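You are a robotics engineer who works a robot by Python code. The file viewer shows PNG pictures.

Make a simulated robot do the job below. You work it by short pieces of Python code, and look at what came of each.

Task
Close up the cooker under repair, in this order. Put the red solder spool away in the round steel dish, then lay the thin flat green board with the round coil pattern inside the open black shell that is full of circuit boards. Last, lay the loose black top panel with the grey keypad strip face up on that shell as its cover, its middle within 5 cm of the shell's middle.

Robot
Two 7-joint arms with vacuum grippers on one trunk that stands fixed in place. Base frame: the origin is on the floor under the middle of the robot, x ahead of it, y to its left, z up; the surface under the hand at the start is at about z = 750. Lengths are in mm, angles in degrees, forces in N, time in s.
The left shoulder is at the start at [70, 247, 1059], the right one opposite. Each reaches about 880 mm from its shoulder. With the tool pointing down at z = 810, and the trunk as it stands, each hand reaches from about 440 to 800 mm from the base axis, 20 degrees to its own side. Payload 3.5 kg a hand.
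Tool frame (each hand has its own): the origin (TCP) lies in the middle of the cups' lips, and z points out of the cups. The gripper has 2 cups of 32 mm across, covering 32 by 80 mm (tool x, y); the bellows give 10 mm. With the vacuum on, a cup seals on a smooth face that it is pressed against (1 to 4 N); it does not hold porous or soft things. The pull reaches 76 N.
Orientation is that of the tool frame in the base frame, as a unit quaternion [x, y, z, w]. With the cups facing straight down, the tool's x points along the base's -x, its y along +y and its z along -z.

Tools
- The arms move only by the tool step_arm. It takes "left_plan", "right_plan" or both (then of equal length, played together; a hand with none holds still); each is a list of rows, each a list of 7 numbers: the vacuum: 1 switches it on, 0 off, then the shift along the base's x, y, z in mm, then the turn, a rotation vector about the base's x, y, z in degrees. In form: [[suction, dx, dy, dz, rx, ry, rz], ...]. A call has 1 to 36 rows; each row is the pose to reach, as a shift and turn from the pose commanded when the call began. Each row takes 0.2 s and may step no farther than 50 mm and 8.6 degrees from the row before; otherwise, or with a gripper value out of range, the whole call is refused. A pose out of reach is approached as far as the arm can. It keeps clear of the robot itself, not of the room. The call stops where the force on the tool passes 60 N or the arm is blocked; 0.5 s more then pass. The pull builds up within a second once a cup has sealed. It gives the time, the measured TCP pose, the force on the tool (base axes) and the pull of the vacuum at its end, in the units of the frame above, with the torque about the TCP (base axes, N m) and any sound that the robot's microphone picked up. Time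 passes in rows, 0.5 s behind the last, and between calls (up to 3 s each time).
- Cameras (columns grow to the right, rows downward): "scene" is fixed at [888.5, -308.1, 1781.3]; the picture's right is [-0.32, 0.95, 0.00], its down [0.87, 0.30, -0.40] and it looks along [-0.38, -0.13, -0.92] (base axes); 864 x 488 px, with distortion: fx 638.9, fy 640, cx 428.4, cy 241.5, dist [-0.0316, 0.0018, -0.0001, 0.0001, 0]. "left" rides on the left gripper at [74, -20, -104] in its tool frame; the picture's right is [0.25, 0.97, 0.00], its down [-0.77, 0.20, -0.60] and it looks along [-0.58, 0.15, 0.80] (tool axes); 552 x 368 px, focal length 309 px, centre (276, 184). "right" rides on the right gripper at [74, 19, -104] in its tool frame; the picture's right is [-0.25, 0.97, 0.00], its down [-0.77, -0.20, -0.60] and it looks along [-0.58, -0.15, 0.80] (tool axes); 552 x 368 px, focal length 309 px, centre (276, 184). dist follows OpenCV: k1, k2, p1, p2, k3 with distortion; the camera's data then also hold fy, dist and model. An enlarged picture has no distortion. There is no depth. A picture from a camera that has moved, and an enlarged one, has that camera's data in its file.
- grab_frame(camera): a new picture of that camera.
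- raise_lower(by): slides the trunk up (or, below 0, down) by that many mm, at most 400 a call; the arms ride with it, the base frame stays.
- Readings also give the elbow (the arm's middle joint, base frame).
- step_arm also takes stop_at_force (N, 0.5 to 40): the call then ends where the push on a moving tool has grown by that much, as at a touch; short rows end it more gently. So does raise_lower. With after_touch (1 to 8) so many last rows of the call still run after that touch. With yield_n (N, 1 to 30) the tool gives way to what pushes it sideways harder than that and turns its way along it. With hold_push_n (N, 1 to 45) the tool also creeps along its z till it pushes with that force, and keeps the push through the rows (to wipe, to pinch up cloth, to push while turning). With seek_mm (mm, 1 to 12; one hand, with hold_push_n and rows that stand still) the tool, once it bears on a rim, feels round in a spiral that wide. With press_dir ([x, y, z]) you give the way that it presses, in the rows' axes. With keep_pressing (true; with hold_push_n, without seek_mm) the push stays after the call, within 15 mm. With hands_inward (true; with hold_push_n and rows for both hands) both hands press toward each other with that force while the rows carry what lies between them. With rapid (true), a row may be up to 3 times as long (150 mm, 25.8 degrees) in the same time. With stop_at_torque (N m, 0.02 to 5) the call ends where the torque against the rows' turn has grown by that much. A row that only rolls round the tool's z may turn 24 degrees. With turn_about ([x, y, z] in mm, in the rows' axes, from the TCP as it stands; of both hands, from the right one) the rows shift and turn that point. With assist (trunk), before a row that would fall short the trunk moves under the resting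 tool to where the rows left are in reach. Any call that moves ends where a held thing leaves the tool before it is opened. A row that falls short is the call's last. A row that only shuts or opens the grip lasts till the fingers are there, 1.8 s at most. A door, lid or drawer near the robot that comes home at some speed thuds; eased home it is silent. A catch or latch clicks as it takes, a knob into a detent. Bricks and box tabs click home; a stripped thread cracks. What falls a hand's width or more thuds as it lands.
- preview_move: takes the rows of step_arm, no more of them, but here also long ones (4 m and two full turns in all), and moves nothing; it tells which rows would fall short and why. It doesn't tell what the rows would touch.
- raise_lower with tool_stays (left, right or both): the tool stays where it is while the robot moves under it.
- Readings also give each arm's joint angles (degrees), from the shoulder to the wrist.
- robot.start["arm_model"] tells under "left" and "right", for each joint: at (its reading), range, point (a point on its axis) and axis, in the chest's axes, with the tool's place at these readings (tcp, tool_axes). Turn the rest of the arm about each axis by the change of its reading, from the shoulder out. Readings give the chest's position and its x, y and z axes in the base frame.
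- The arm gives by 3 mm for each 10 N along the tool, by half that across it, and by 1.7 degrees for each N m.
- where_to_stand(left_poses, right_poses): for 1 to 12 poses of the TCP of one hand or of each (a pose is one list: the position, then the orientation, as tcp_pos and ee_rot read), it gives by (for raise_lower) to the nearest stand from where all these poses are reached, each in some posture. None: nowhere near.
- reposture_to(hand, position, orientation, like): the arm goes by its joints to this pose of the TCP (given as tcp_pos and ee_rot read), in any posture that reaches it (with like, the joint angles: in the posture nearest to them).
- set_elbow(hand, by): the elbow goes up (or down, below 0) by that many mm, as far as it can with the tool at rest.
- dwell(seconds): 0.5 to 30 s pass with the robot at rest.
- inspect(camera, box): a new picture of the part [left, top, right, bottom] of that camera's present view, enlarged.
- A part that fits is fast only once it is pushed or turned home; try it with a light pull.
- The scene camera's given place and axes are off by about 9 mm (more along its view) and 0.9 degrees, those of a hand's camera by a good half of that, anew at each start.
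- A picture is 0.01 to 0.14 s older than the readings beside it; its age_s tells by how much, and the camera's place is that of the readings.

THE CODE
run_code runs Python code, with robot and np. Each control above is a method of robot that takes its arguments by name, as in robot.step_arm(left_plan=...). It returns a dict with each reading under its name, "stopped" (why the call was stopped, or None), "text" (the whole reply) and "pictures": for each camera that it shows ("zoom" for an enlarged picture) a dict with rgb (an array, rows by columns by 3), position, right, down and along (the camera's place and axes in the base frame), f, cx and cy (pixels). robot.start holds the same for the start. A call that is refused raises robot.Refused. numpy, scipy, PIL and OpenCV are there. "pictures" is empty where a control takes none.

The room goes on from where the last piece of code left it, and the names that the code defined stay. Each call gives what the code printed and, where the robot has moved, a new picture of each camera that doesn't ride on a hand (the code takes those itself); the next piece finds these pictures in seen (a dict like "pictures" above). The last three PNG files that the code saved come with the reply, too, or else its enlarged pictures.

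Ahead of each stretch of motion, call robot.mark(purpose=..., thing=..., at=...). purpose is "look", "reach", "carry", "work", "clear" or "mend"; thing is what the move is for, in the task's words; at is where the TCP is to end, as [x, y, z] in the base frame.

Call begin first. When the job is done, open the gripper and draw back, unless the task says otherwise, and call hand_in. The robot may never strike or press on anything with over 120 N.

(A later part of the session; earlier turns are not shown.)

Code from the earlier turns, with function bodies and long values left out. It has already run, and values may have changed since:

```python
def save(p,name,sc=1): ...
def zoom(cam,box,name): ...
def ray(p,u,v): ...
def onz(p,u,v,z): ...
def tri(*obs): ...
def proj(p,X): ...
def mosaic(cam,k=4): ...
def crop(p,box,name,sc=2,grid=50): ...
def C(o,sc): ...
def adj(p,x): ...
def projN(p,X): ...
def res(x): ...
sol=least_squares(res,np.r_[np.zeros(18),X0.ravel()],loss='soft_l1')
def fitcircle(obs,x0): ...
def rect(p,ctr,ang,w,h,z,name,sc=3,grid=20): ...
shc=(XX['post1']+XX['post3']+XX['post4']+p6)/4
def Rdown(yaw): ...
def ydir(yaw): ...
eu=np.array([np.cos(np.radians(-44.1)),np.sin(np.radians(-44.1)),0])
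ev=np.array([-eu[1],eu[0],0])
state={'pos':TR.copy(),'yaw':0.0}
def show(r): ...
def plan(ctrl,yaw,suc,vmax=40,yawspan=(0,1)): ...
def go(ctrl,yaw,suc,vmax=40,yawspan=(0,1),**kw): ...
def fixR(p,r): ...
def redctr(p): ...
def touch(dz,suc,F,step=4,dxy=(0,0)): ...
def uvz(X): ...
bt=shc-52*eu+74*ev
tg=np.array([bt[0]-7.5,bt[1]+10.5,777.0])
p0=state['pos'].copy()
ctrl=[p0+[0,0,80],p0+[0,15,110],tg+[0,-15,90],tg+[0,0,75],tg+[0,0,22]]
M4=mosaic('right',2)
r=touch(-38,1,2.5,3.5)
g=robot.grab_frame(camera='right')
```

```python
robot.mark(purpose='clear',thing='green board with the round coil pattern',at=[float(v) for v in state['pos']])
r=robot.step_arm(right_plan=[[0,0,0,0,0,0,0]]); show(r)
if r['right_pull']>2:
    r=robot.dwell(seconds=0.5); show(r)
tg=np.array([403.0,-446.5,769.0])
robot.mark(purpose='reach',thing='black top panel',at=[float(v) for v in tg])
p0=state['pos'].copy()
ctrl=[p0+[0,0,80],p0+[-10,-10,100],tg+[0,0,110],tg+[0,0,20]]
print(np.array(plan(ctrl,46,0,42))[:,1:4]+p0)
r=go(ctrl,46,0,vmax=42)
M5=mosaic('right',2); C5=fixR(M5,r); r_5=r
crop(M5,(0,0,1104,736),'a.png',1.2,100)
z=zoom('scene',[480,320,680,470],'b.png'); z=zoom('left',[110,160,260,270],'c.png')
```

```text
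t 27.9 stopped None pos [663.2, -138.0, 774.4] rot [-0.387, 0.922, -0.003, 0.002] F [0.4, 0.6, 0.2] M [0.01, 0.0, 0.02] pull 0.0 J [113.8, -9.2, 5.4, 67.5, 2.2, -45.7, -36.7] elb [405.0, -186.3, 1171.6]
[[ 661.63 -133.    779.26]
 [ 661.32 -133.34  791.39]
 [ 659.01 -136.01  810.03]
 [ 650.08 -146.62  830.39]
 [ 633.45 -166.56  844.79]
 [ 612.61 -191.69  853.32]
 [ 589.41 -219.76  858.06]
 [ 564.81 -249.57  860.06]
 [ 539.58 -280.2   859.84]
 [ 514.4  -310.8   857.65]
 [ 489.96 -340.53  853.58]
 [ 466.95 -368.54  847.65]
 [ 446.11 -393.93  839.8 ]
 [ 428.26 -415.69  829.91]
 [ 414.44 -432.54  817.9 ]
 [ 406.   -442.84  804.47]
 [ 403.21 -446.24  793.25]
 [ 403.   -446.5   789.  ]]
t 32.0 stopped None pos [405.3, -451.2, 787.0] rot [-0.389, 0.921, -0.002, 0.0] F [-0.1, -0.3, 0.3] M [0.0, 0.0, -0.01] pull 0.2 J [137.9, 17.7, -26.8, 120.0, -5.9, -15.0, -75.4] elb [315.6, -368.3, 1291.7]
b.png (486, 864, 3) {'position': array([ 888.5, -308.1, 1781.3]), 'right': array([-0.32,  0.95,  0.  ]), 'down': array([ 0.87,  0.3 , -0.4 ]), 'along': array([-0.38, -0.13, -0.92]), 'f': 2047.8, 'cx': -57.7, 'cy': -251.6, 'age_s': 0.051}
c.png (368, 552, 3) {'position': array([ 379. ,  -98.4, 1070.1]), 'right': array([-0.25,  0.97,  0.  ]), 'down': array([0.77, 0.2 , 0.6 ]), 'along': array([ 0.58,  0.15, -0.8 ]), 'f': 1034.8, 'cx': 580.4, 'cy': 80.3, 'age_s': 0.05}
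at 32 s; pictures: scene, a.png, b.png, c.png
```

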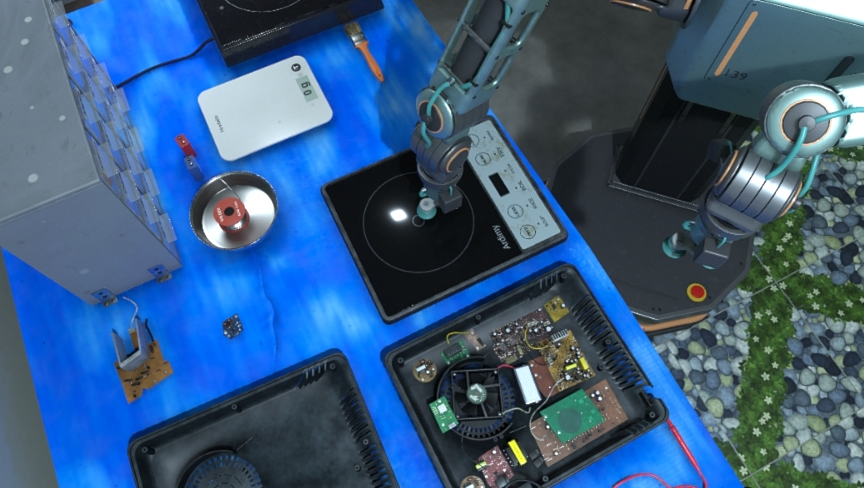

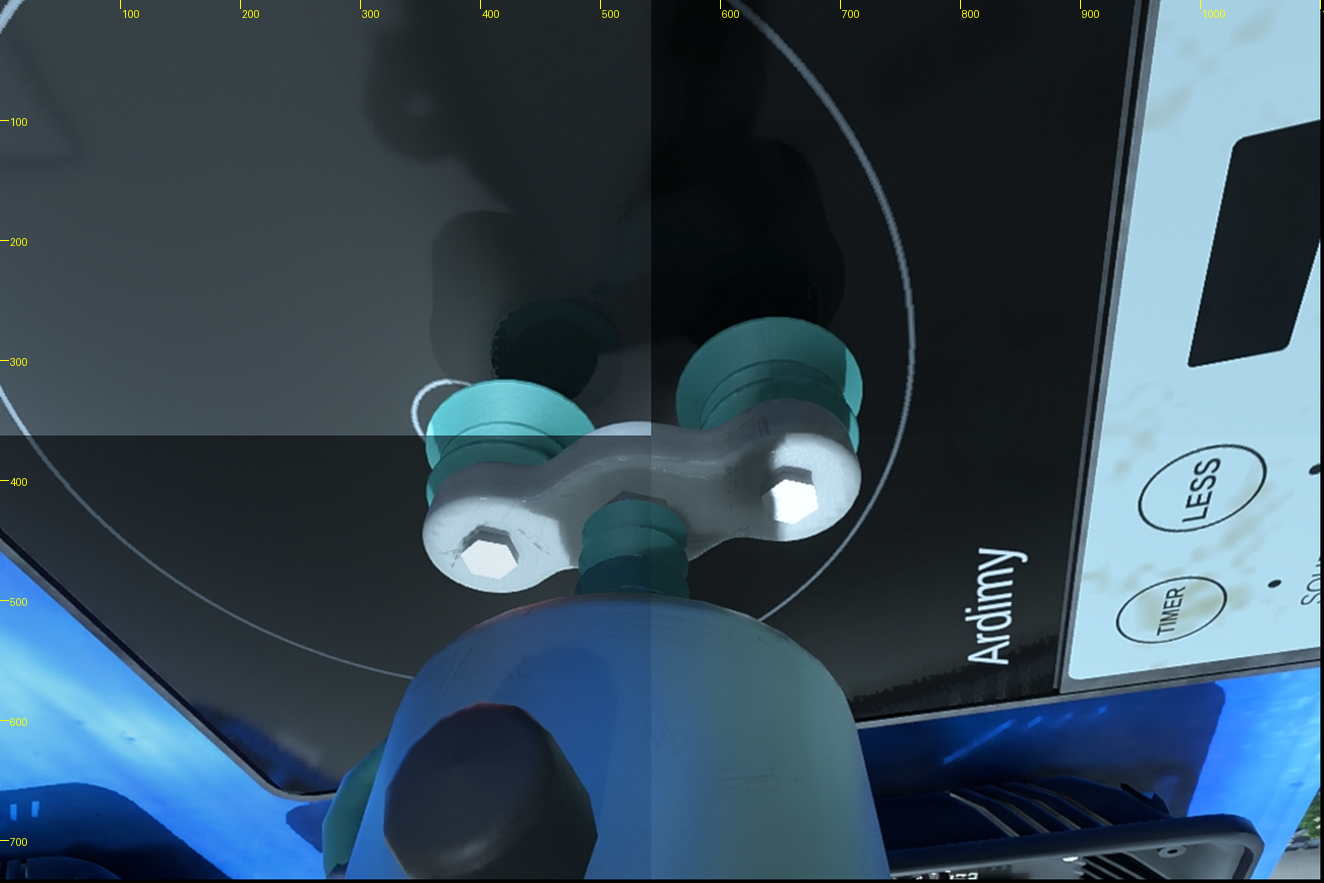

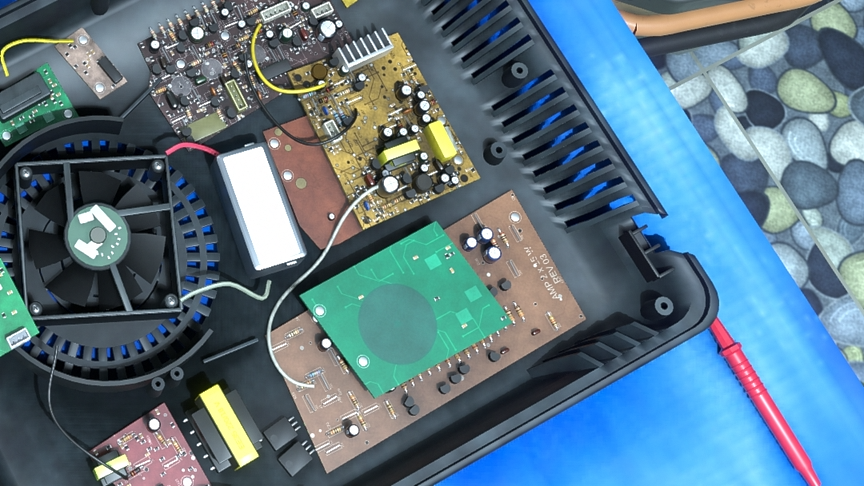

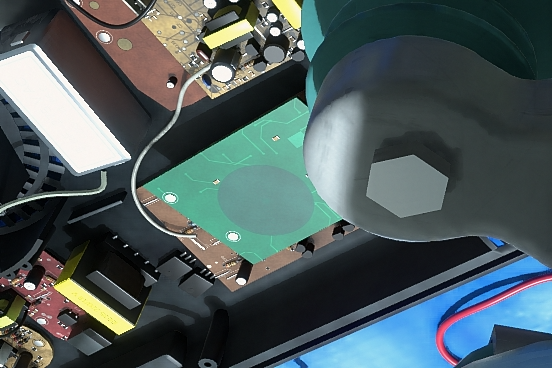

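```python
state['pos']=state['pos']+[1.8,-3.7,0]
r=touch(-27,1,5,4.5,dxy=(-1.8,3.7))
g=robot.grab_frame(camera='right'); save(g['pictures']['right'],'a.png',2)
```

```text
t 33.6 stopped stopped in row 6 (right hand): the force on the tool changed by as much as was asked; the commanded pose now lies on the row's line, as far along as the tool got pos [403.2, -445.7, 769.1] rot [-0.389, 0.921, -0.002, 0.0] F [0.1, 0.0, 0.0] M [0.04, 0.04, 0.02] pull 75.9 J [135.0, 18.3, -25.6, 119.9, -6.1, -12.4, -75.0] elb [327.0, -371.9, 1277.3]
at 34 s; pictures: scene, a.png
```

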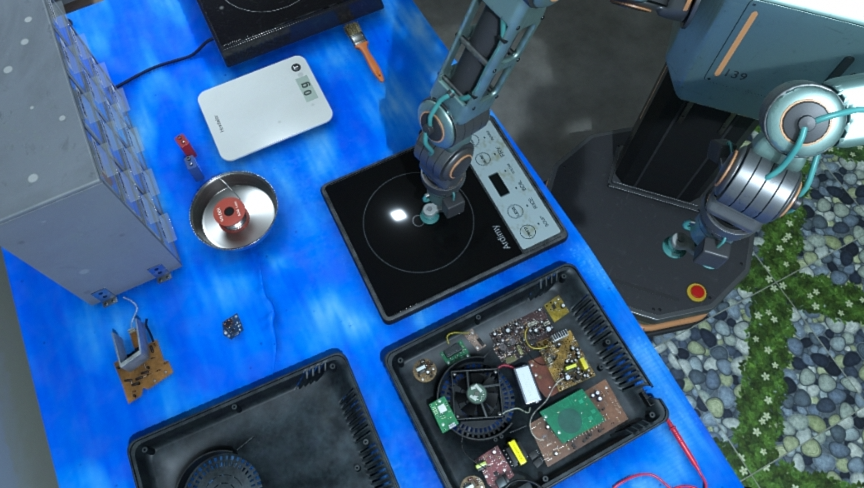

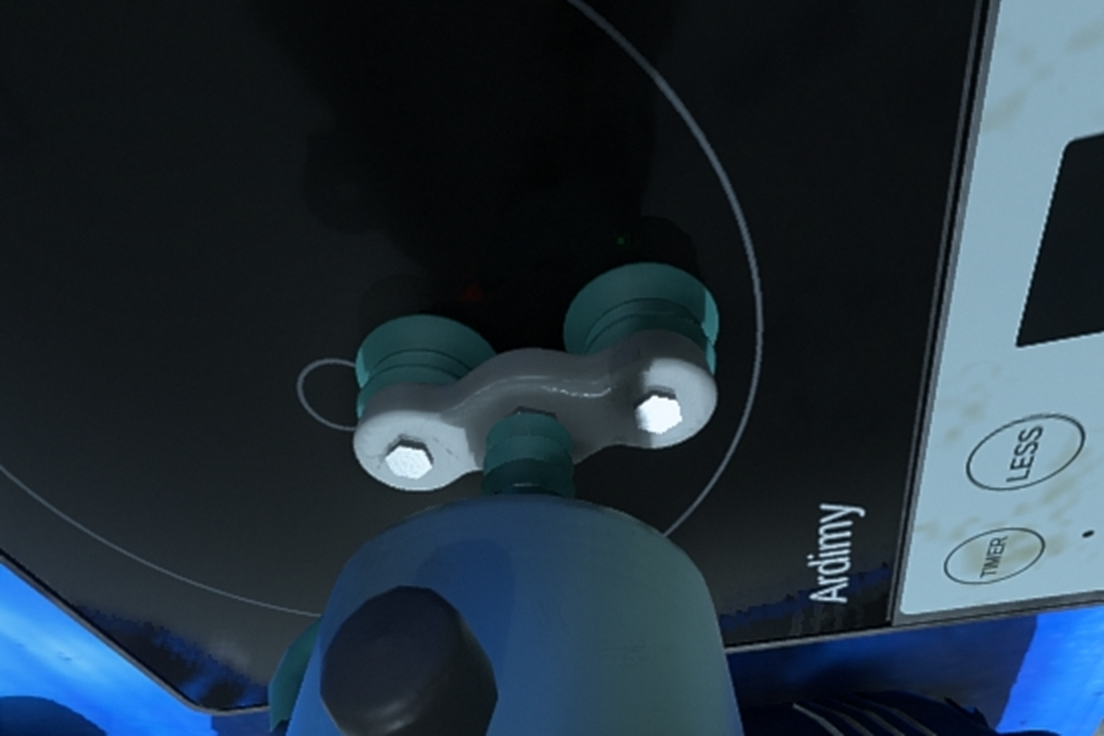

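```python
p0=state['pos'].copy()
tg=np.array([p0[0]+250.9,p0[1]+213.5,812.0])
robot.mark(purpose='carry',thing='black top panel',at=[float(v) for v in tg])
ctrl=[p0+[0,0,70],p0+[0,0,110],p0+[10,8,115],tg+[-10,-8,65],tg+[0,0,60],tg+[0,0,34]]
print(np.array(plan(ctrl,46.9,1,32))[:,1:4]+p0)
r=go(ctrl,46.9,1,vmax=32,yawspan=(0.2,0.85))
MS6=mosaic('scene',3); CS6=adj(MS6,sol.x[:6])
zt=r['right_tcp_pos'][2]+0.8
rect(CS6,shc,-44,420,360,zt,'a.png',2.6)
ML6=mosaic('left',2); crop(ML6,(0,0,1104,736),'b.png',1.2,100)
```

```text
[[ 403.   -446.5   772.09]
 [ 403.01 -446.49  780.64]
 [ 403.1  -446.42  794.13]
 [ 403.77 -445.85  811.92]
 [ 407.26 -442.91  832.88]
 [ 418.7  -433.2   851.97]
 [ 437.34 -417.35  863.3 ]
 [ 458.87 -399.02  869.4 ]
 [ 481.7  -379.58  872.75]
 [ 505.1  -359.64  874.46]
 [ 528.54 -339.67  875.06]
 [ 551.51 -320.1   874.81]
 [ 573.53 -301.34  873.87]
 [ 594.11 -283.8   872.3 ]
 [ 612.78 -267.91  870.09]
 [ 629.01 -254.09  867.1 ]
 [ 642.21 -242.88  862.96]
 [ 651.2  -235.27  856.62]
 [ 653.81 -233.07  848.98]
 [ 653.9  -233.    846.  ]]
t 38.0 stopped None pos [655.0, -233.1, 848.1] rot [-0.396, 0.918, -0.001, -0.002] F [-0.2, 1.0, -8.3] M [-0.03, 0.02, -0.01] pull 75.8 J [124.1, -2.1, -0.9, 75.3, -2.6, -49.0, -43.5] elb [386.0, -234.3, 1232.8]
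at 38 s; pictures: scene, a.png, b.png
```

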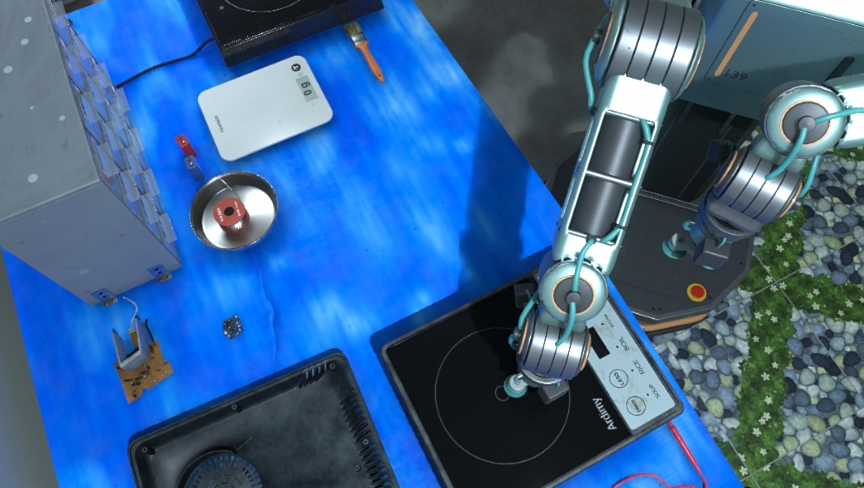

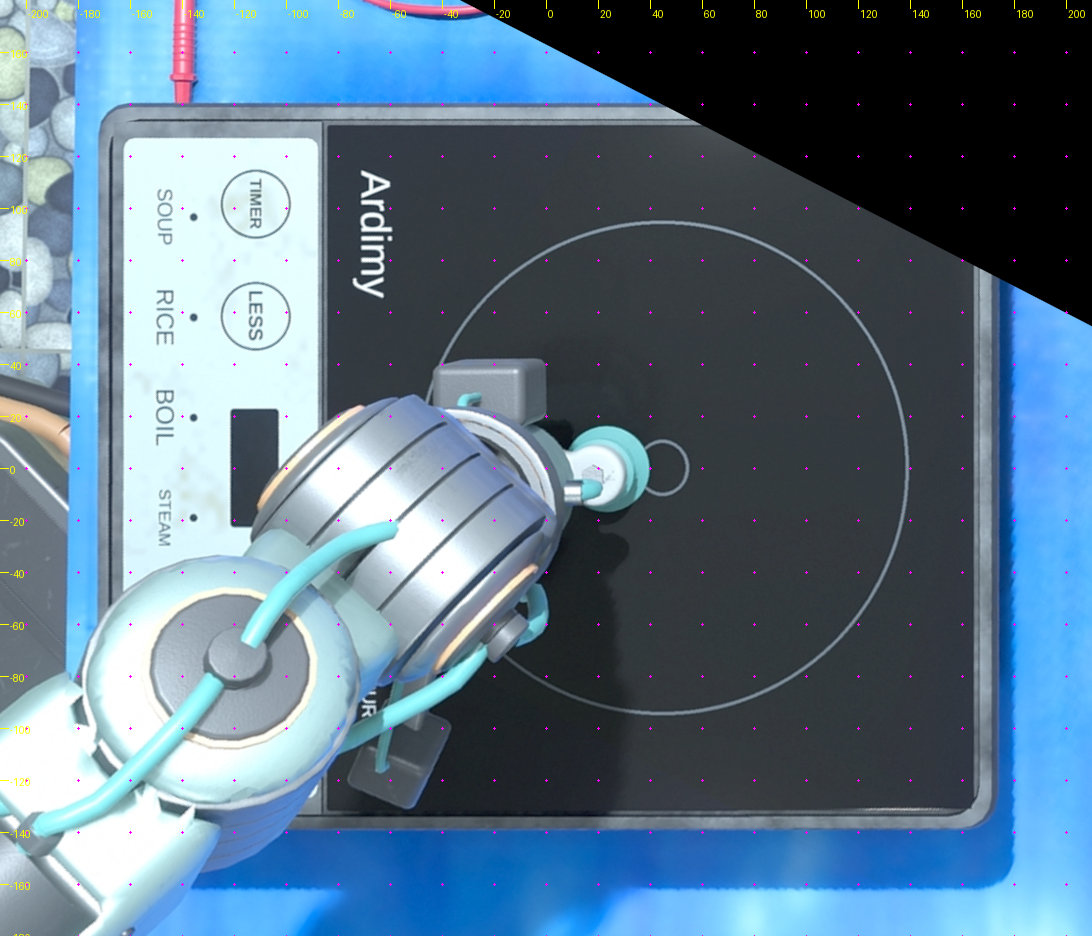

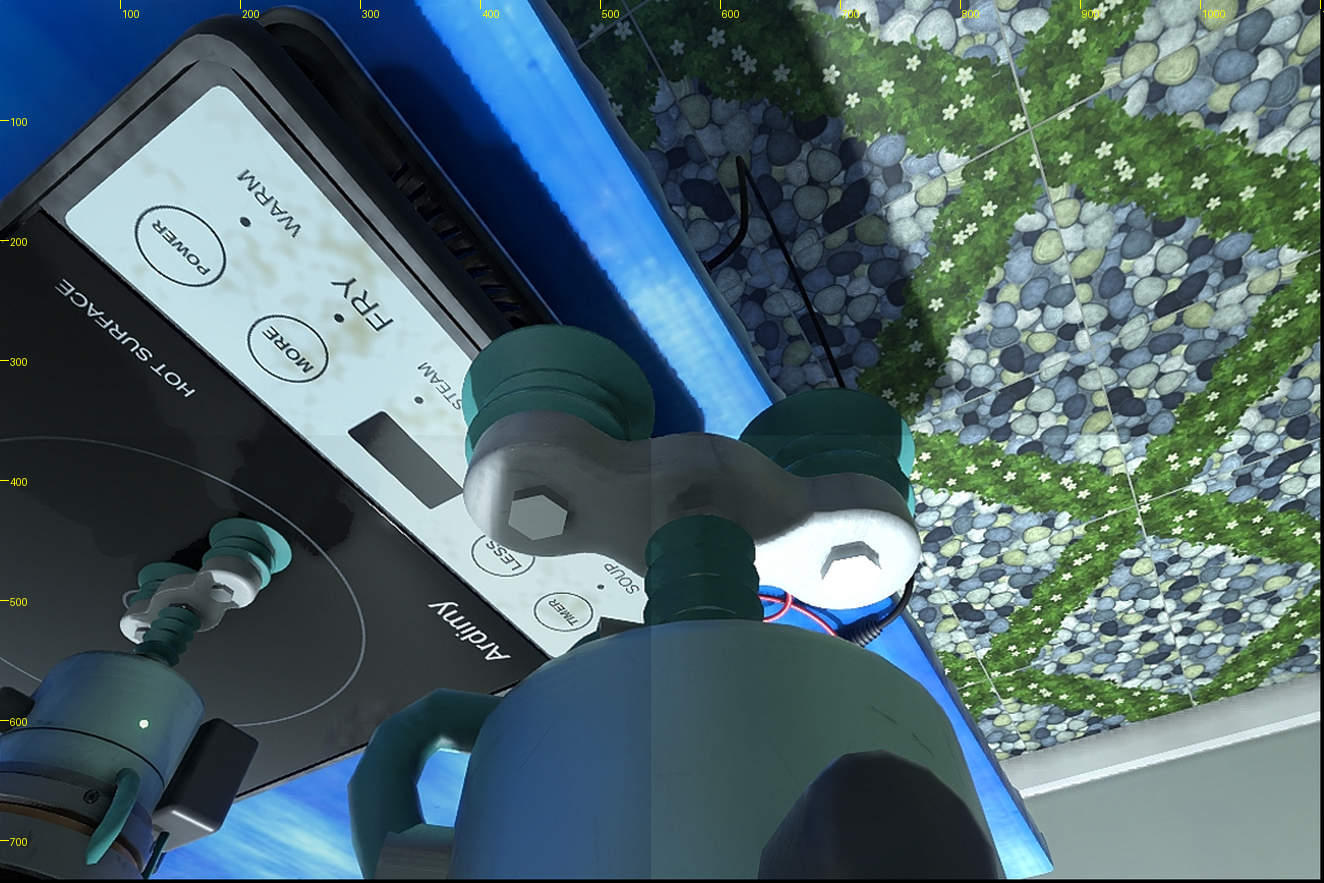

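```python
r=touch(-46,1,8,4.5,dxy=(-0.5,0.3))
ML7=mosaic('left',2); crop(ML7,(0,0,1104,736),'b.png',1.2,100)
g=robot.grab_frame(camera='right'); save(g['pictures']['right'],'a.png',2)
```

```text
t 40.8 stopped stopped in row 11 (right hand): the force on the tool changed by as much as was asked; the commanded pose now lies on the row's line, as far along as the tool got pos [654.9, -233.5, 811.4] rot [-0.395, 0.919, -0.005, 0.003] F [-0.6, -1.0, -5.8] M [0.01, -0.04, -0.03] pull 75.7 J [120.6, -2.3, -1.2, 75.2, -2.6, -44.7, -43.4] elb [393.3, -234.9, 1211.8]
at 41 s; pictures: scene, b.png, a.png
```

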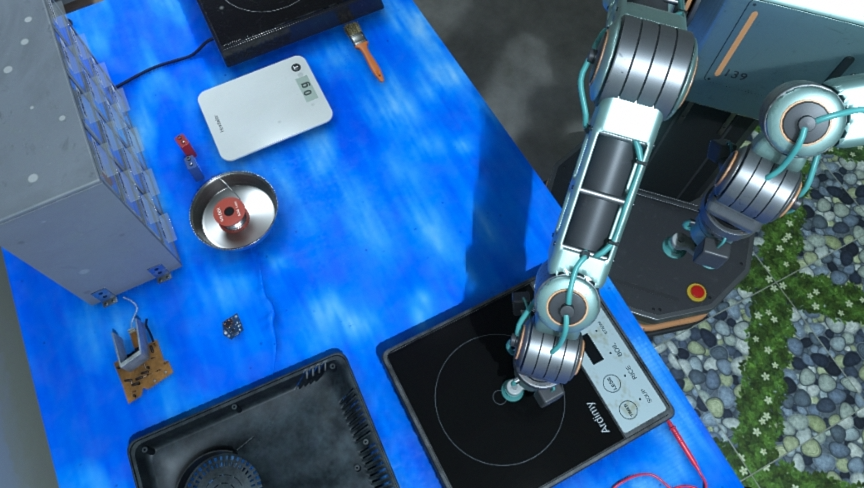

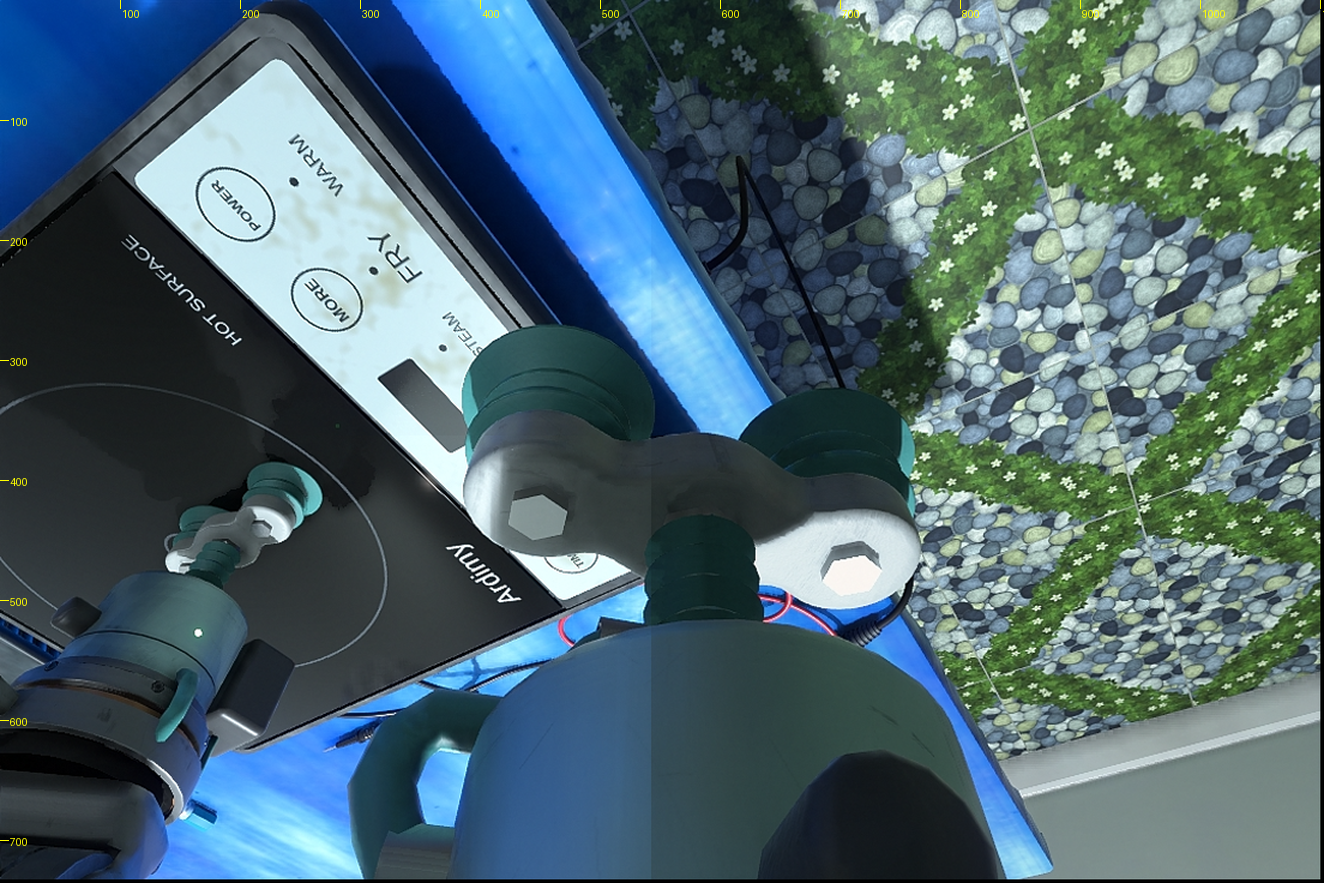

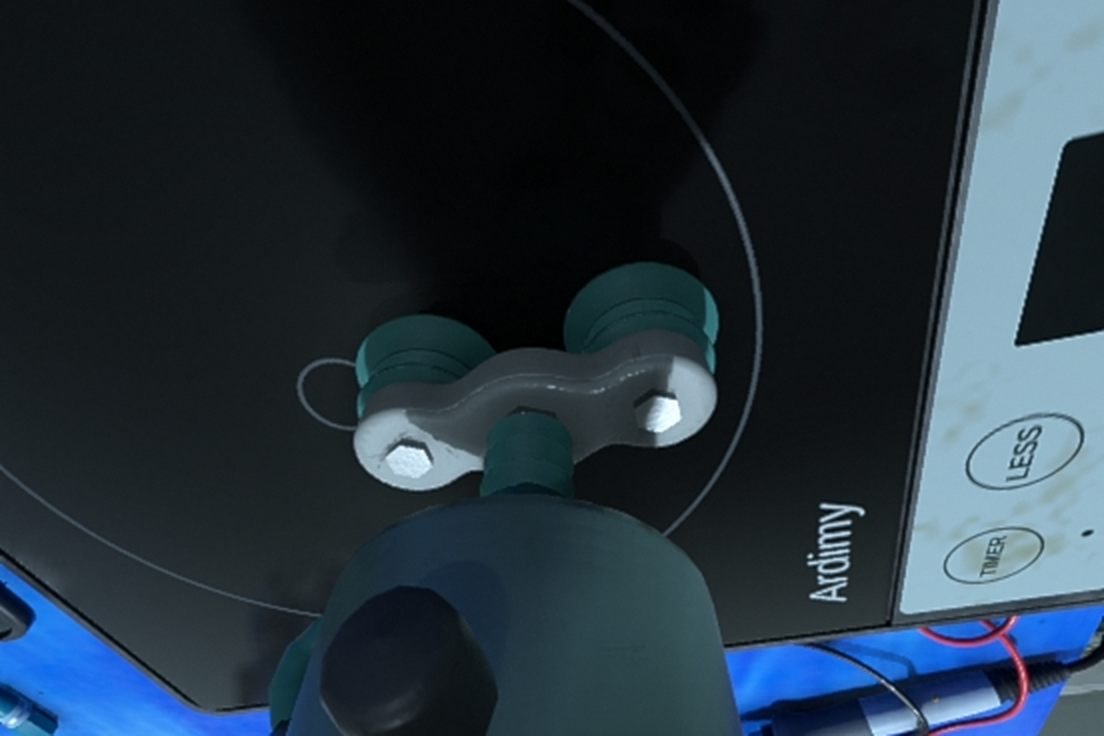

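```python
end=np.array([545.0,-330.0,965.0])
robot.mark(purpose='clear',thing='black top panel',at=[float(v) for v in end])
r=robot.step_arm(right_plan=[[1,0,0,-2,0,0,0],[0,0,0,-2,0,0,0]]); show(r); state['pos'][2]-=2
if r['right_pull']>2:
    r=robot.dwell(seconds=0.5); show(r)
p0=state['pos'].copy()
r=go([p0+[0,0,100],end],46.9,0,vmax=40)
MS8=mosaic('scene',3); CS8=adj(MS8,sol.x[:6])
rect(CS8,shc,-44,420,360,812,'a.png',2.6)
ML8=mosaic('left',3); crop(ML8,(0,0,1100,1104),'b.png',1,100)
MR8=mosaic('right',2); crop(MR8,(0,0,1104,736),'c.png',1.2,100)
```

```text
t 41.6 stopped None pos [656.1, -233.4, 807.8] rot [-0.396, 0.918, -0.001, 0.0] F [0.1, 0.3, 1.6] M [-0.01, 0.02, 0.03] pull 0.1 J [119.9, -2.1, -1.2, 74.5, -2.7, -45.4, -43.4] elb [396.7, -236.8, 1212.4]
t 43.9 stopped None pos [545.3, -330.8, 966.0] rot [-0.396, 0.918, -0.001, 0.0] F [-0.8, 0.0, -0.2] M [0.02, -0.02, 0.01] pull 0.1 J [149.1, 2.7, -12.2, 100.0, -6.0, -49.1, -53.8] elb [278.2, -271.2, 1349.9]
at 44 s; pictures: scene, a.png, b.png, c.png
```

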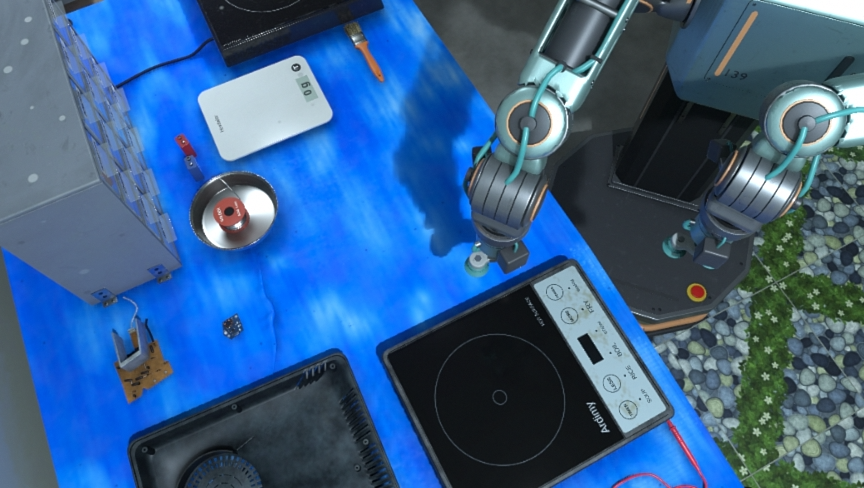

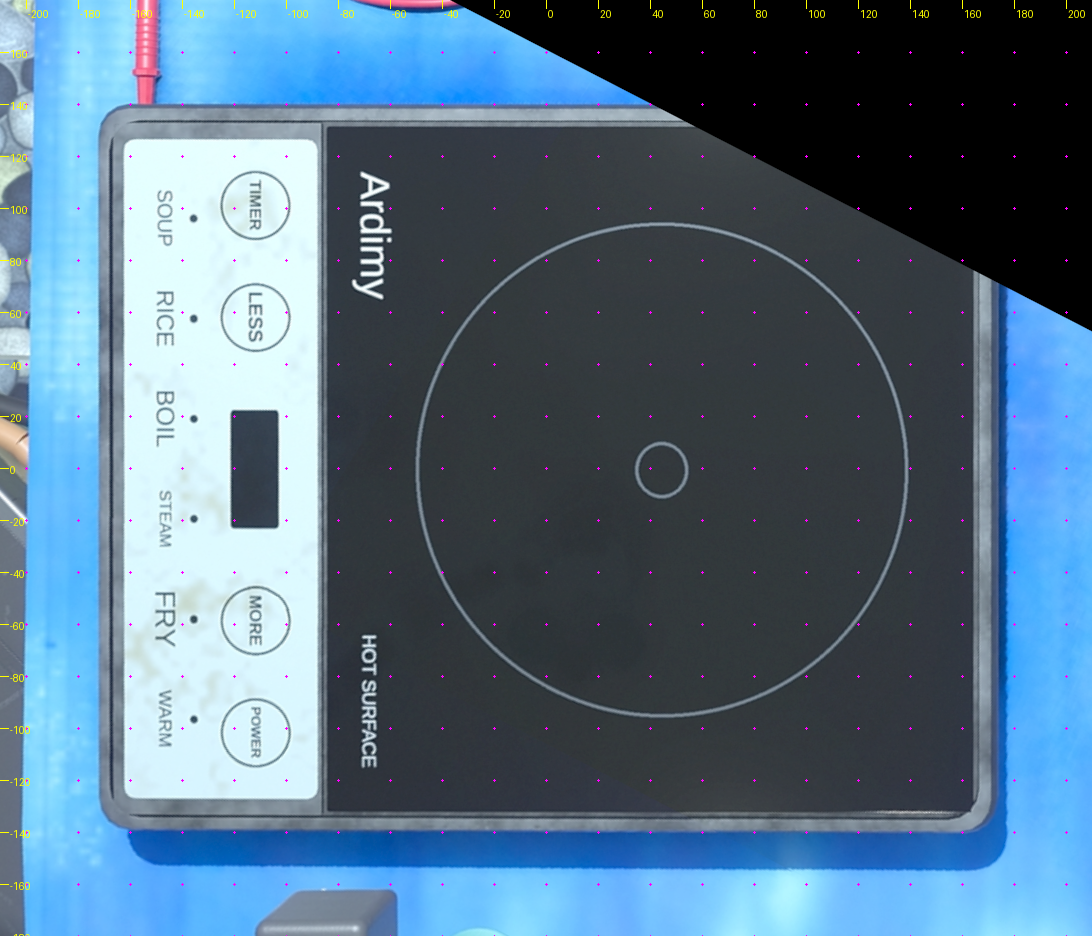

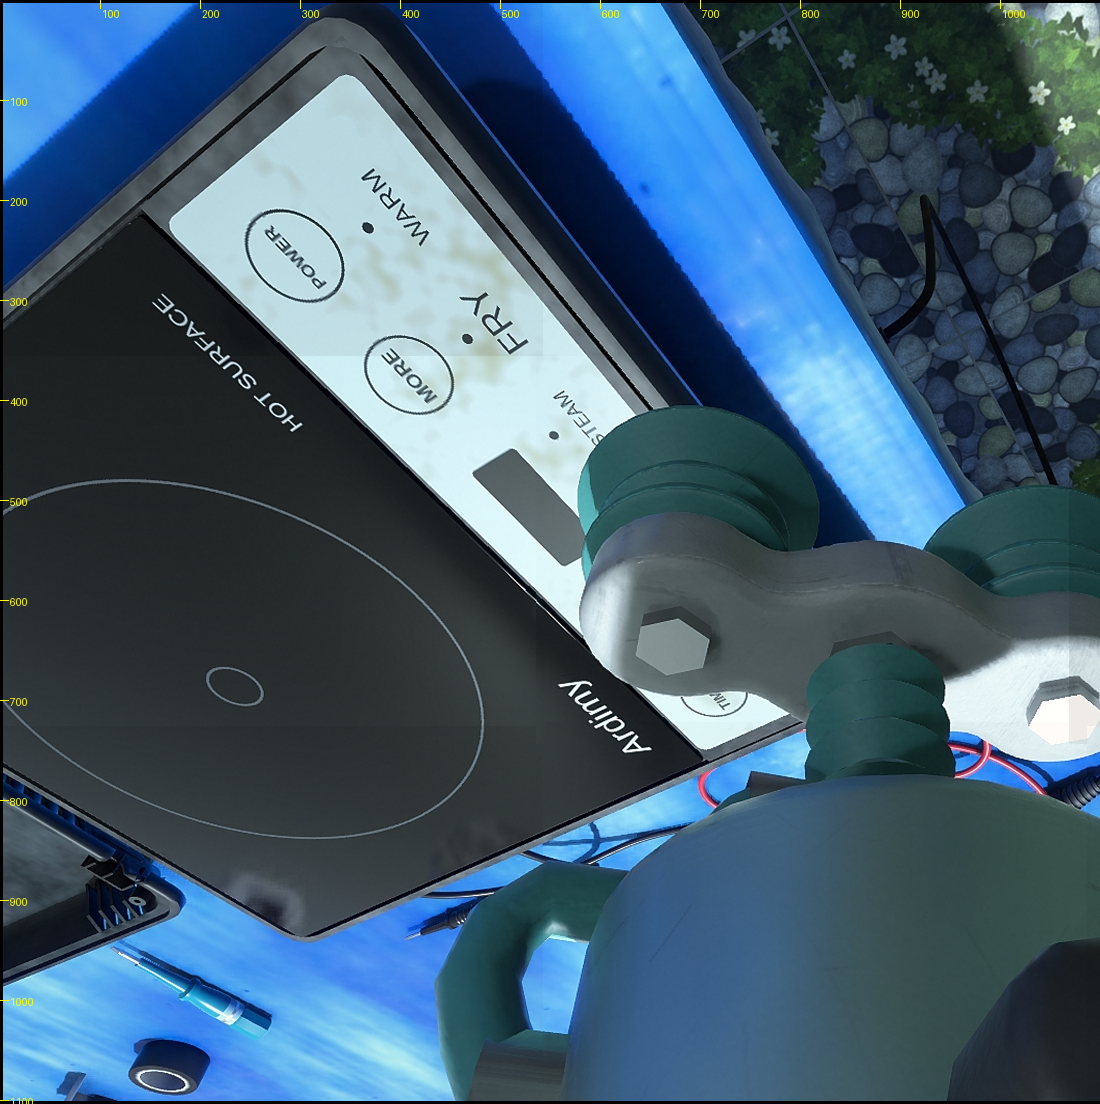

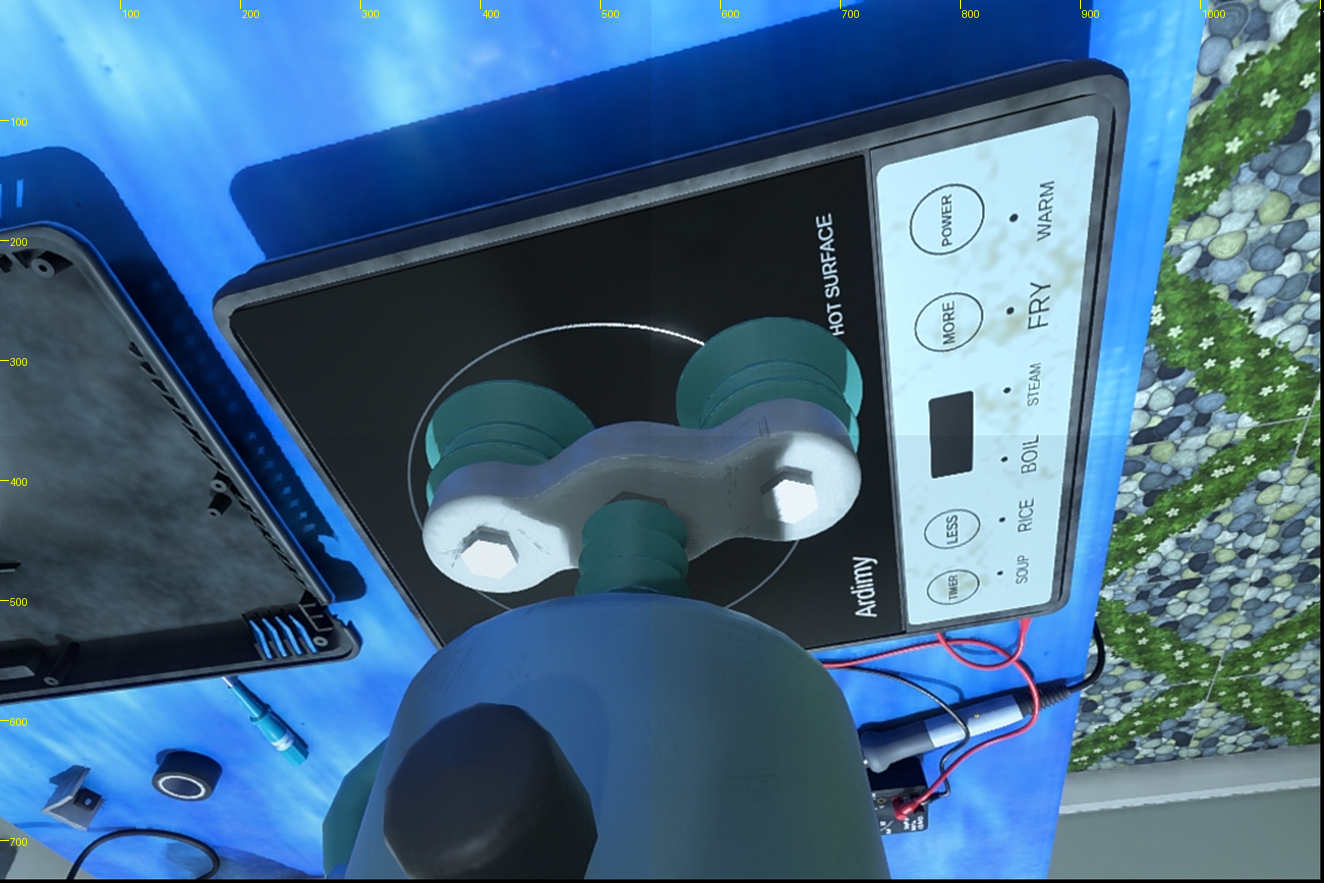

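Request:
hand_in()

```text
Handed in.
```

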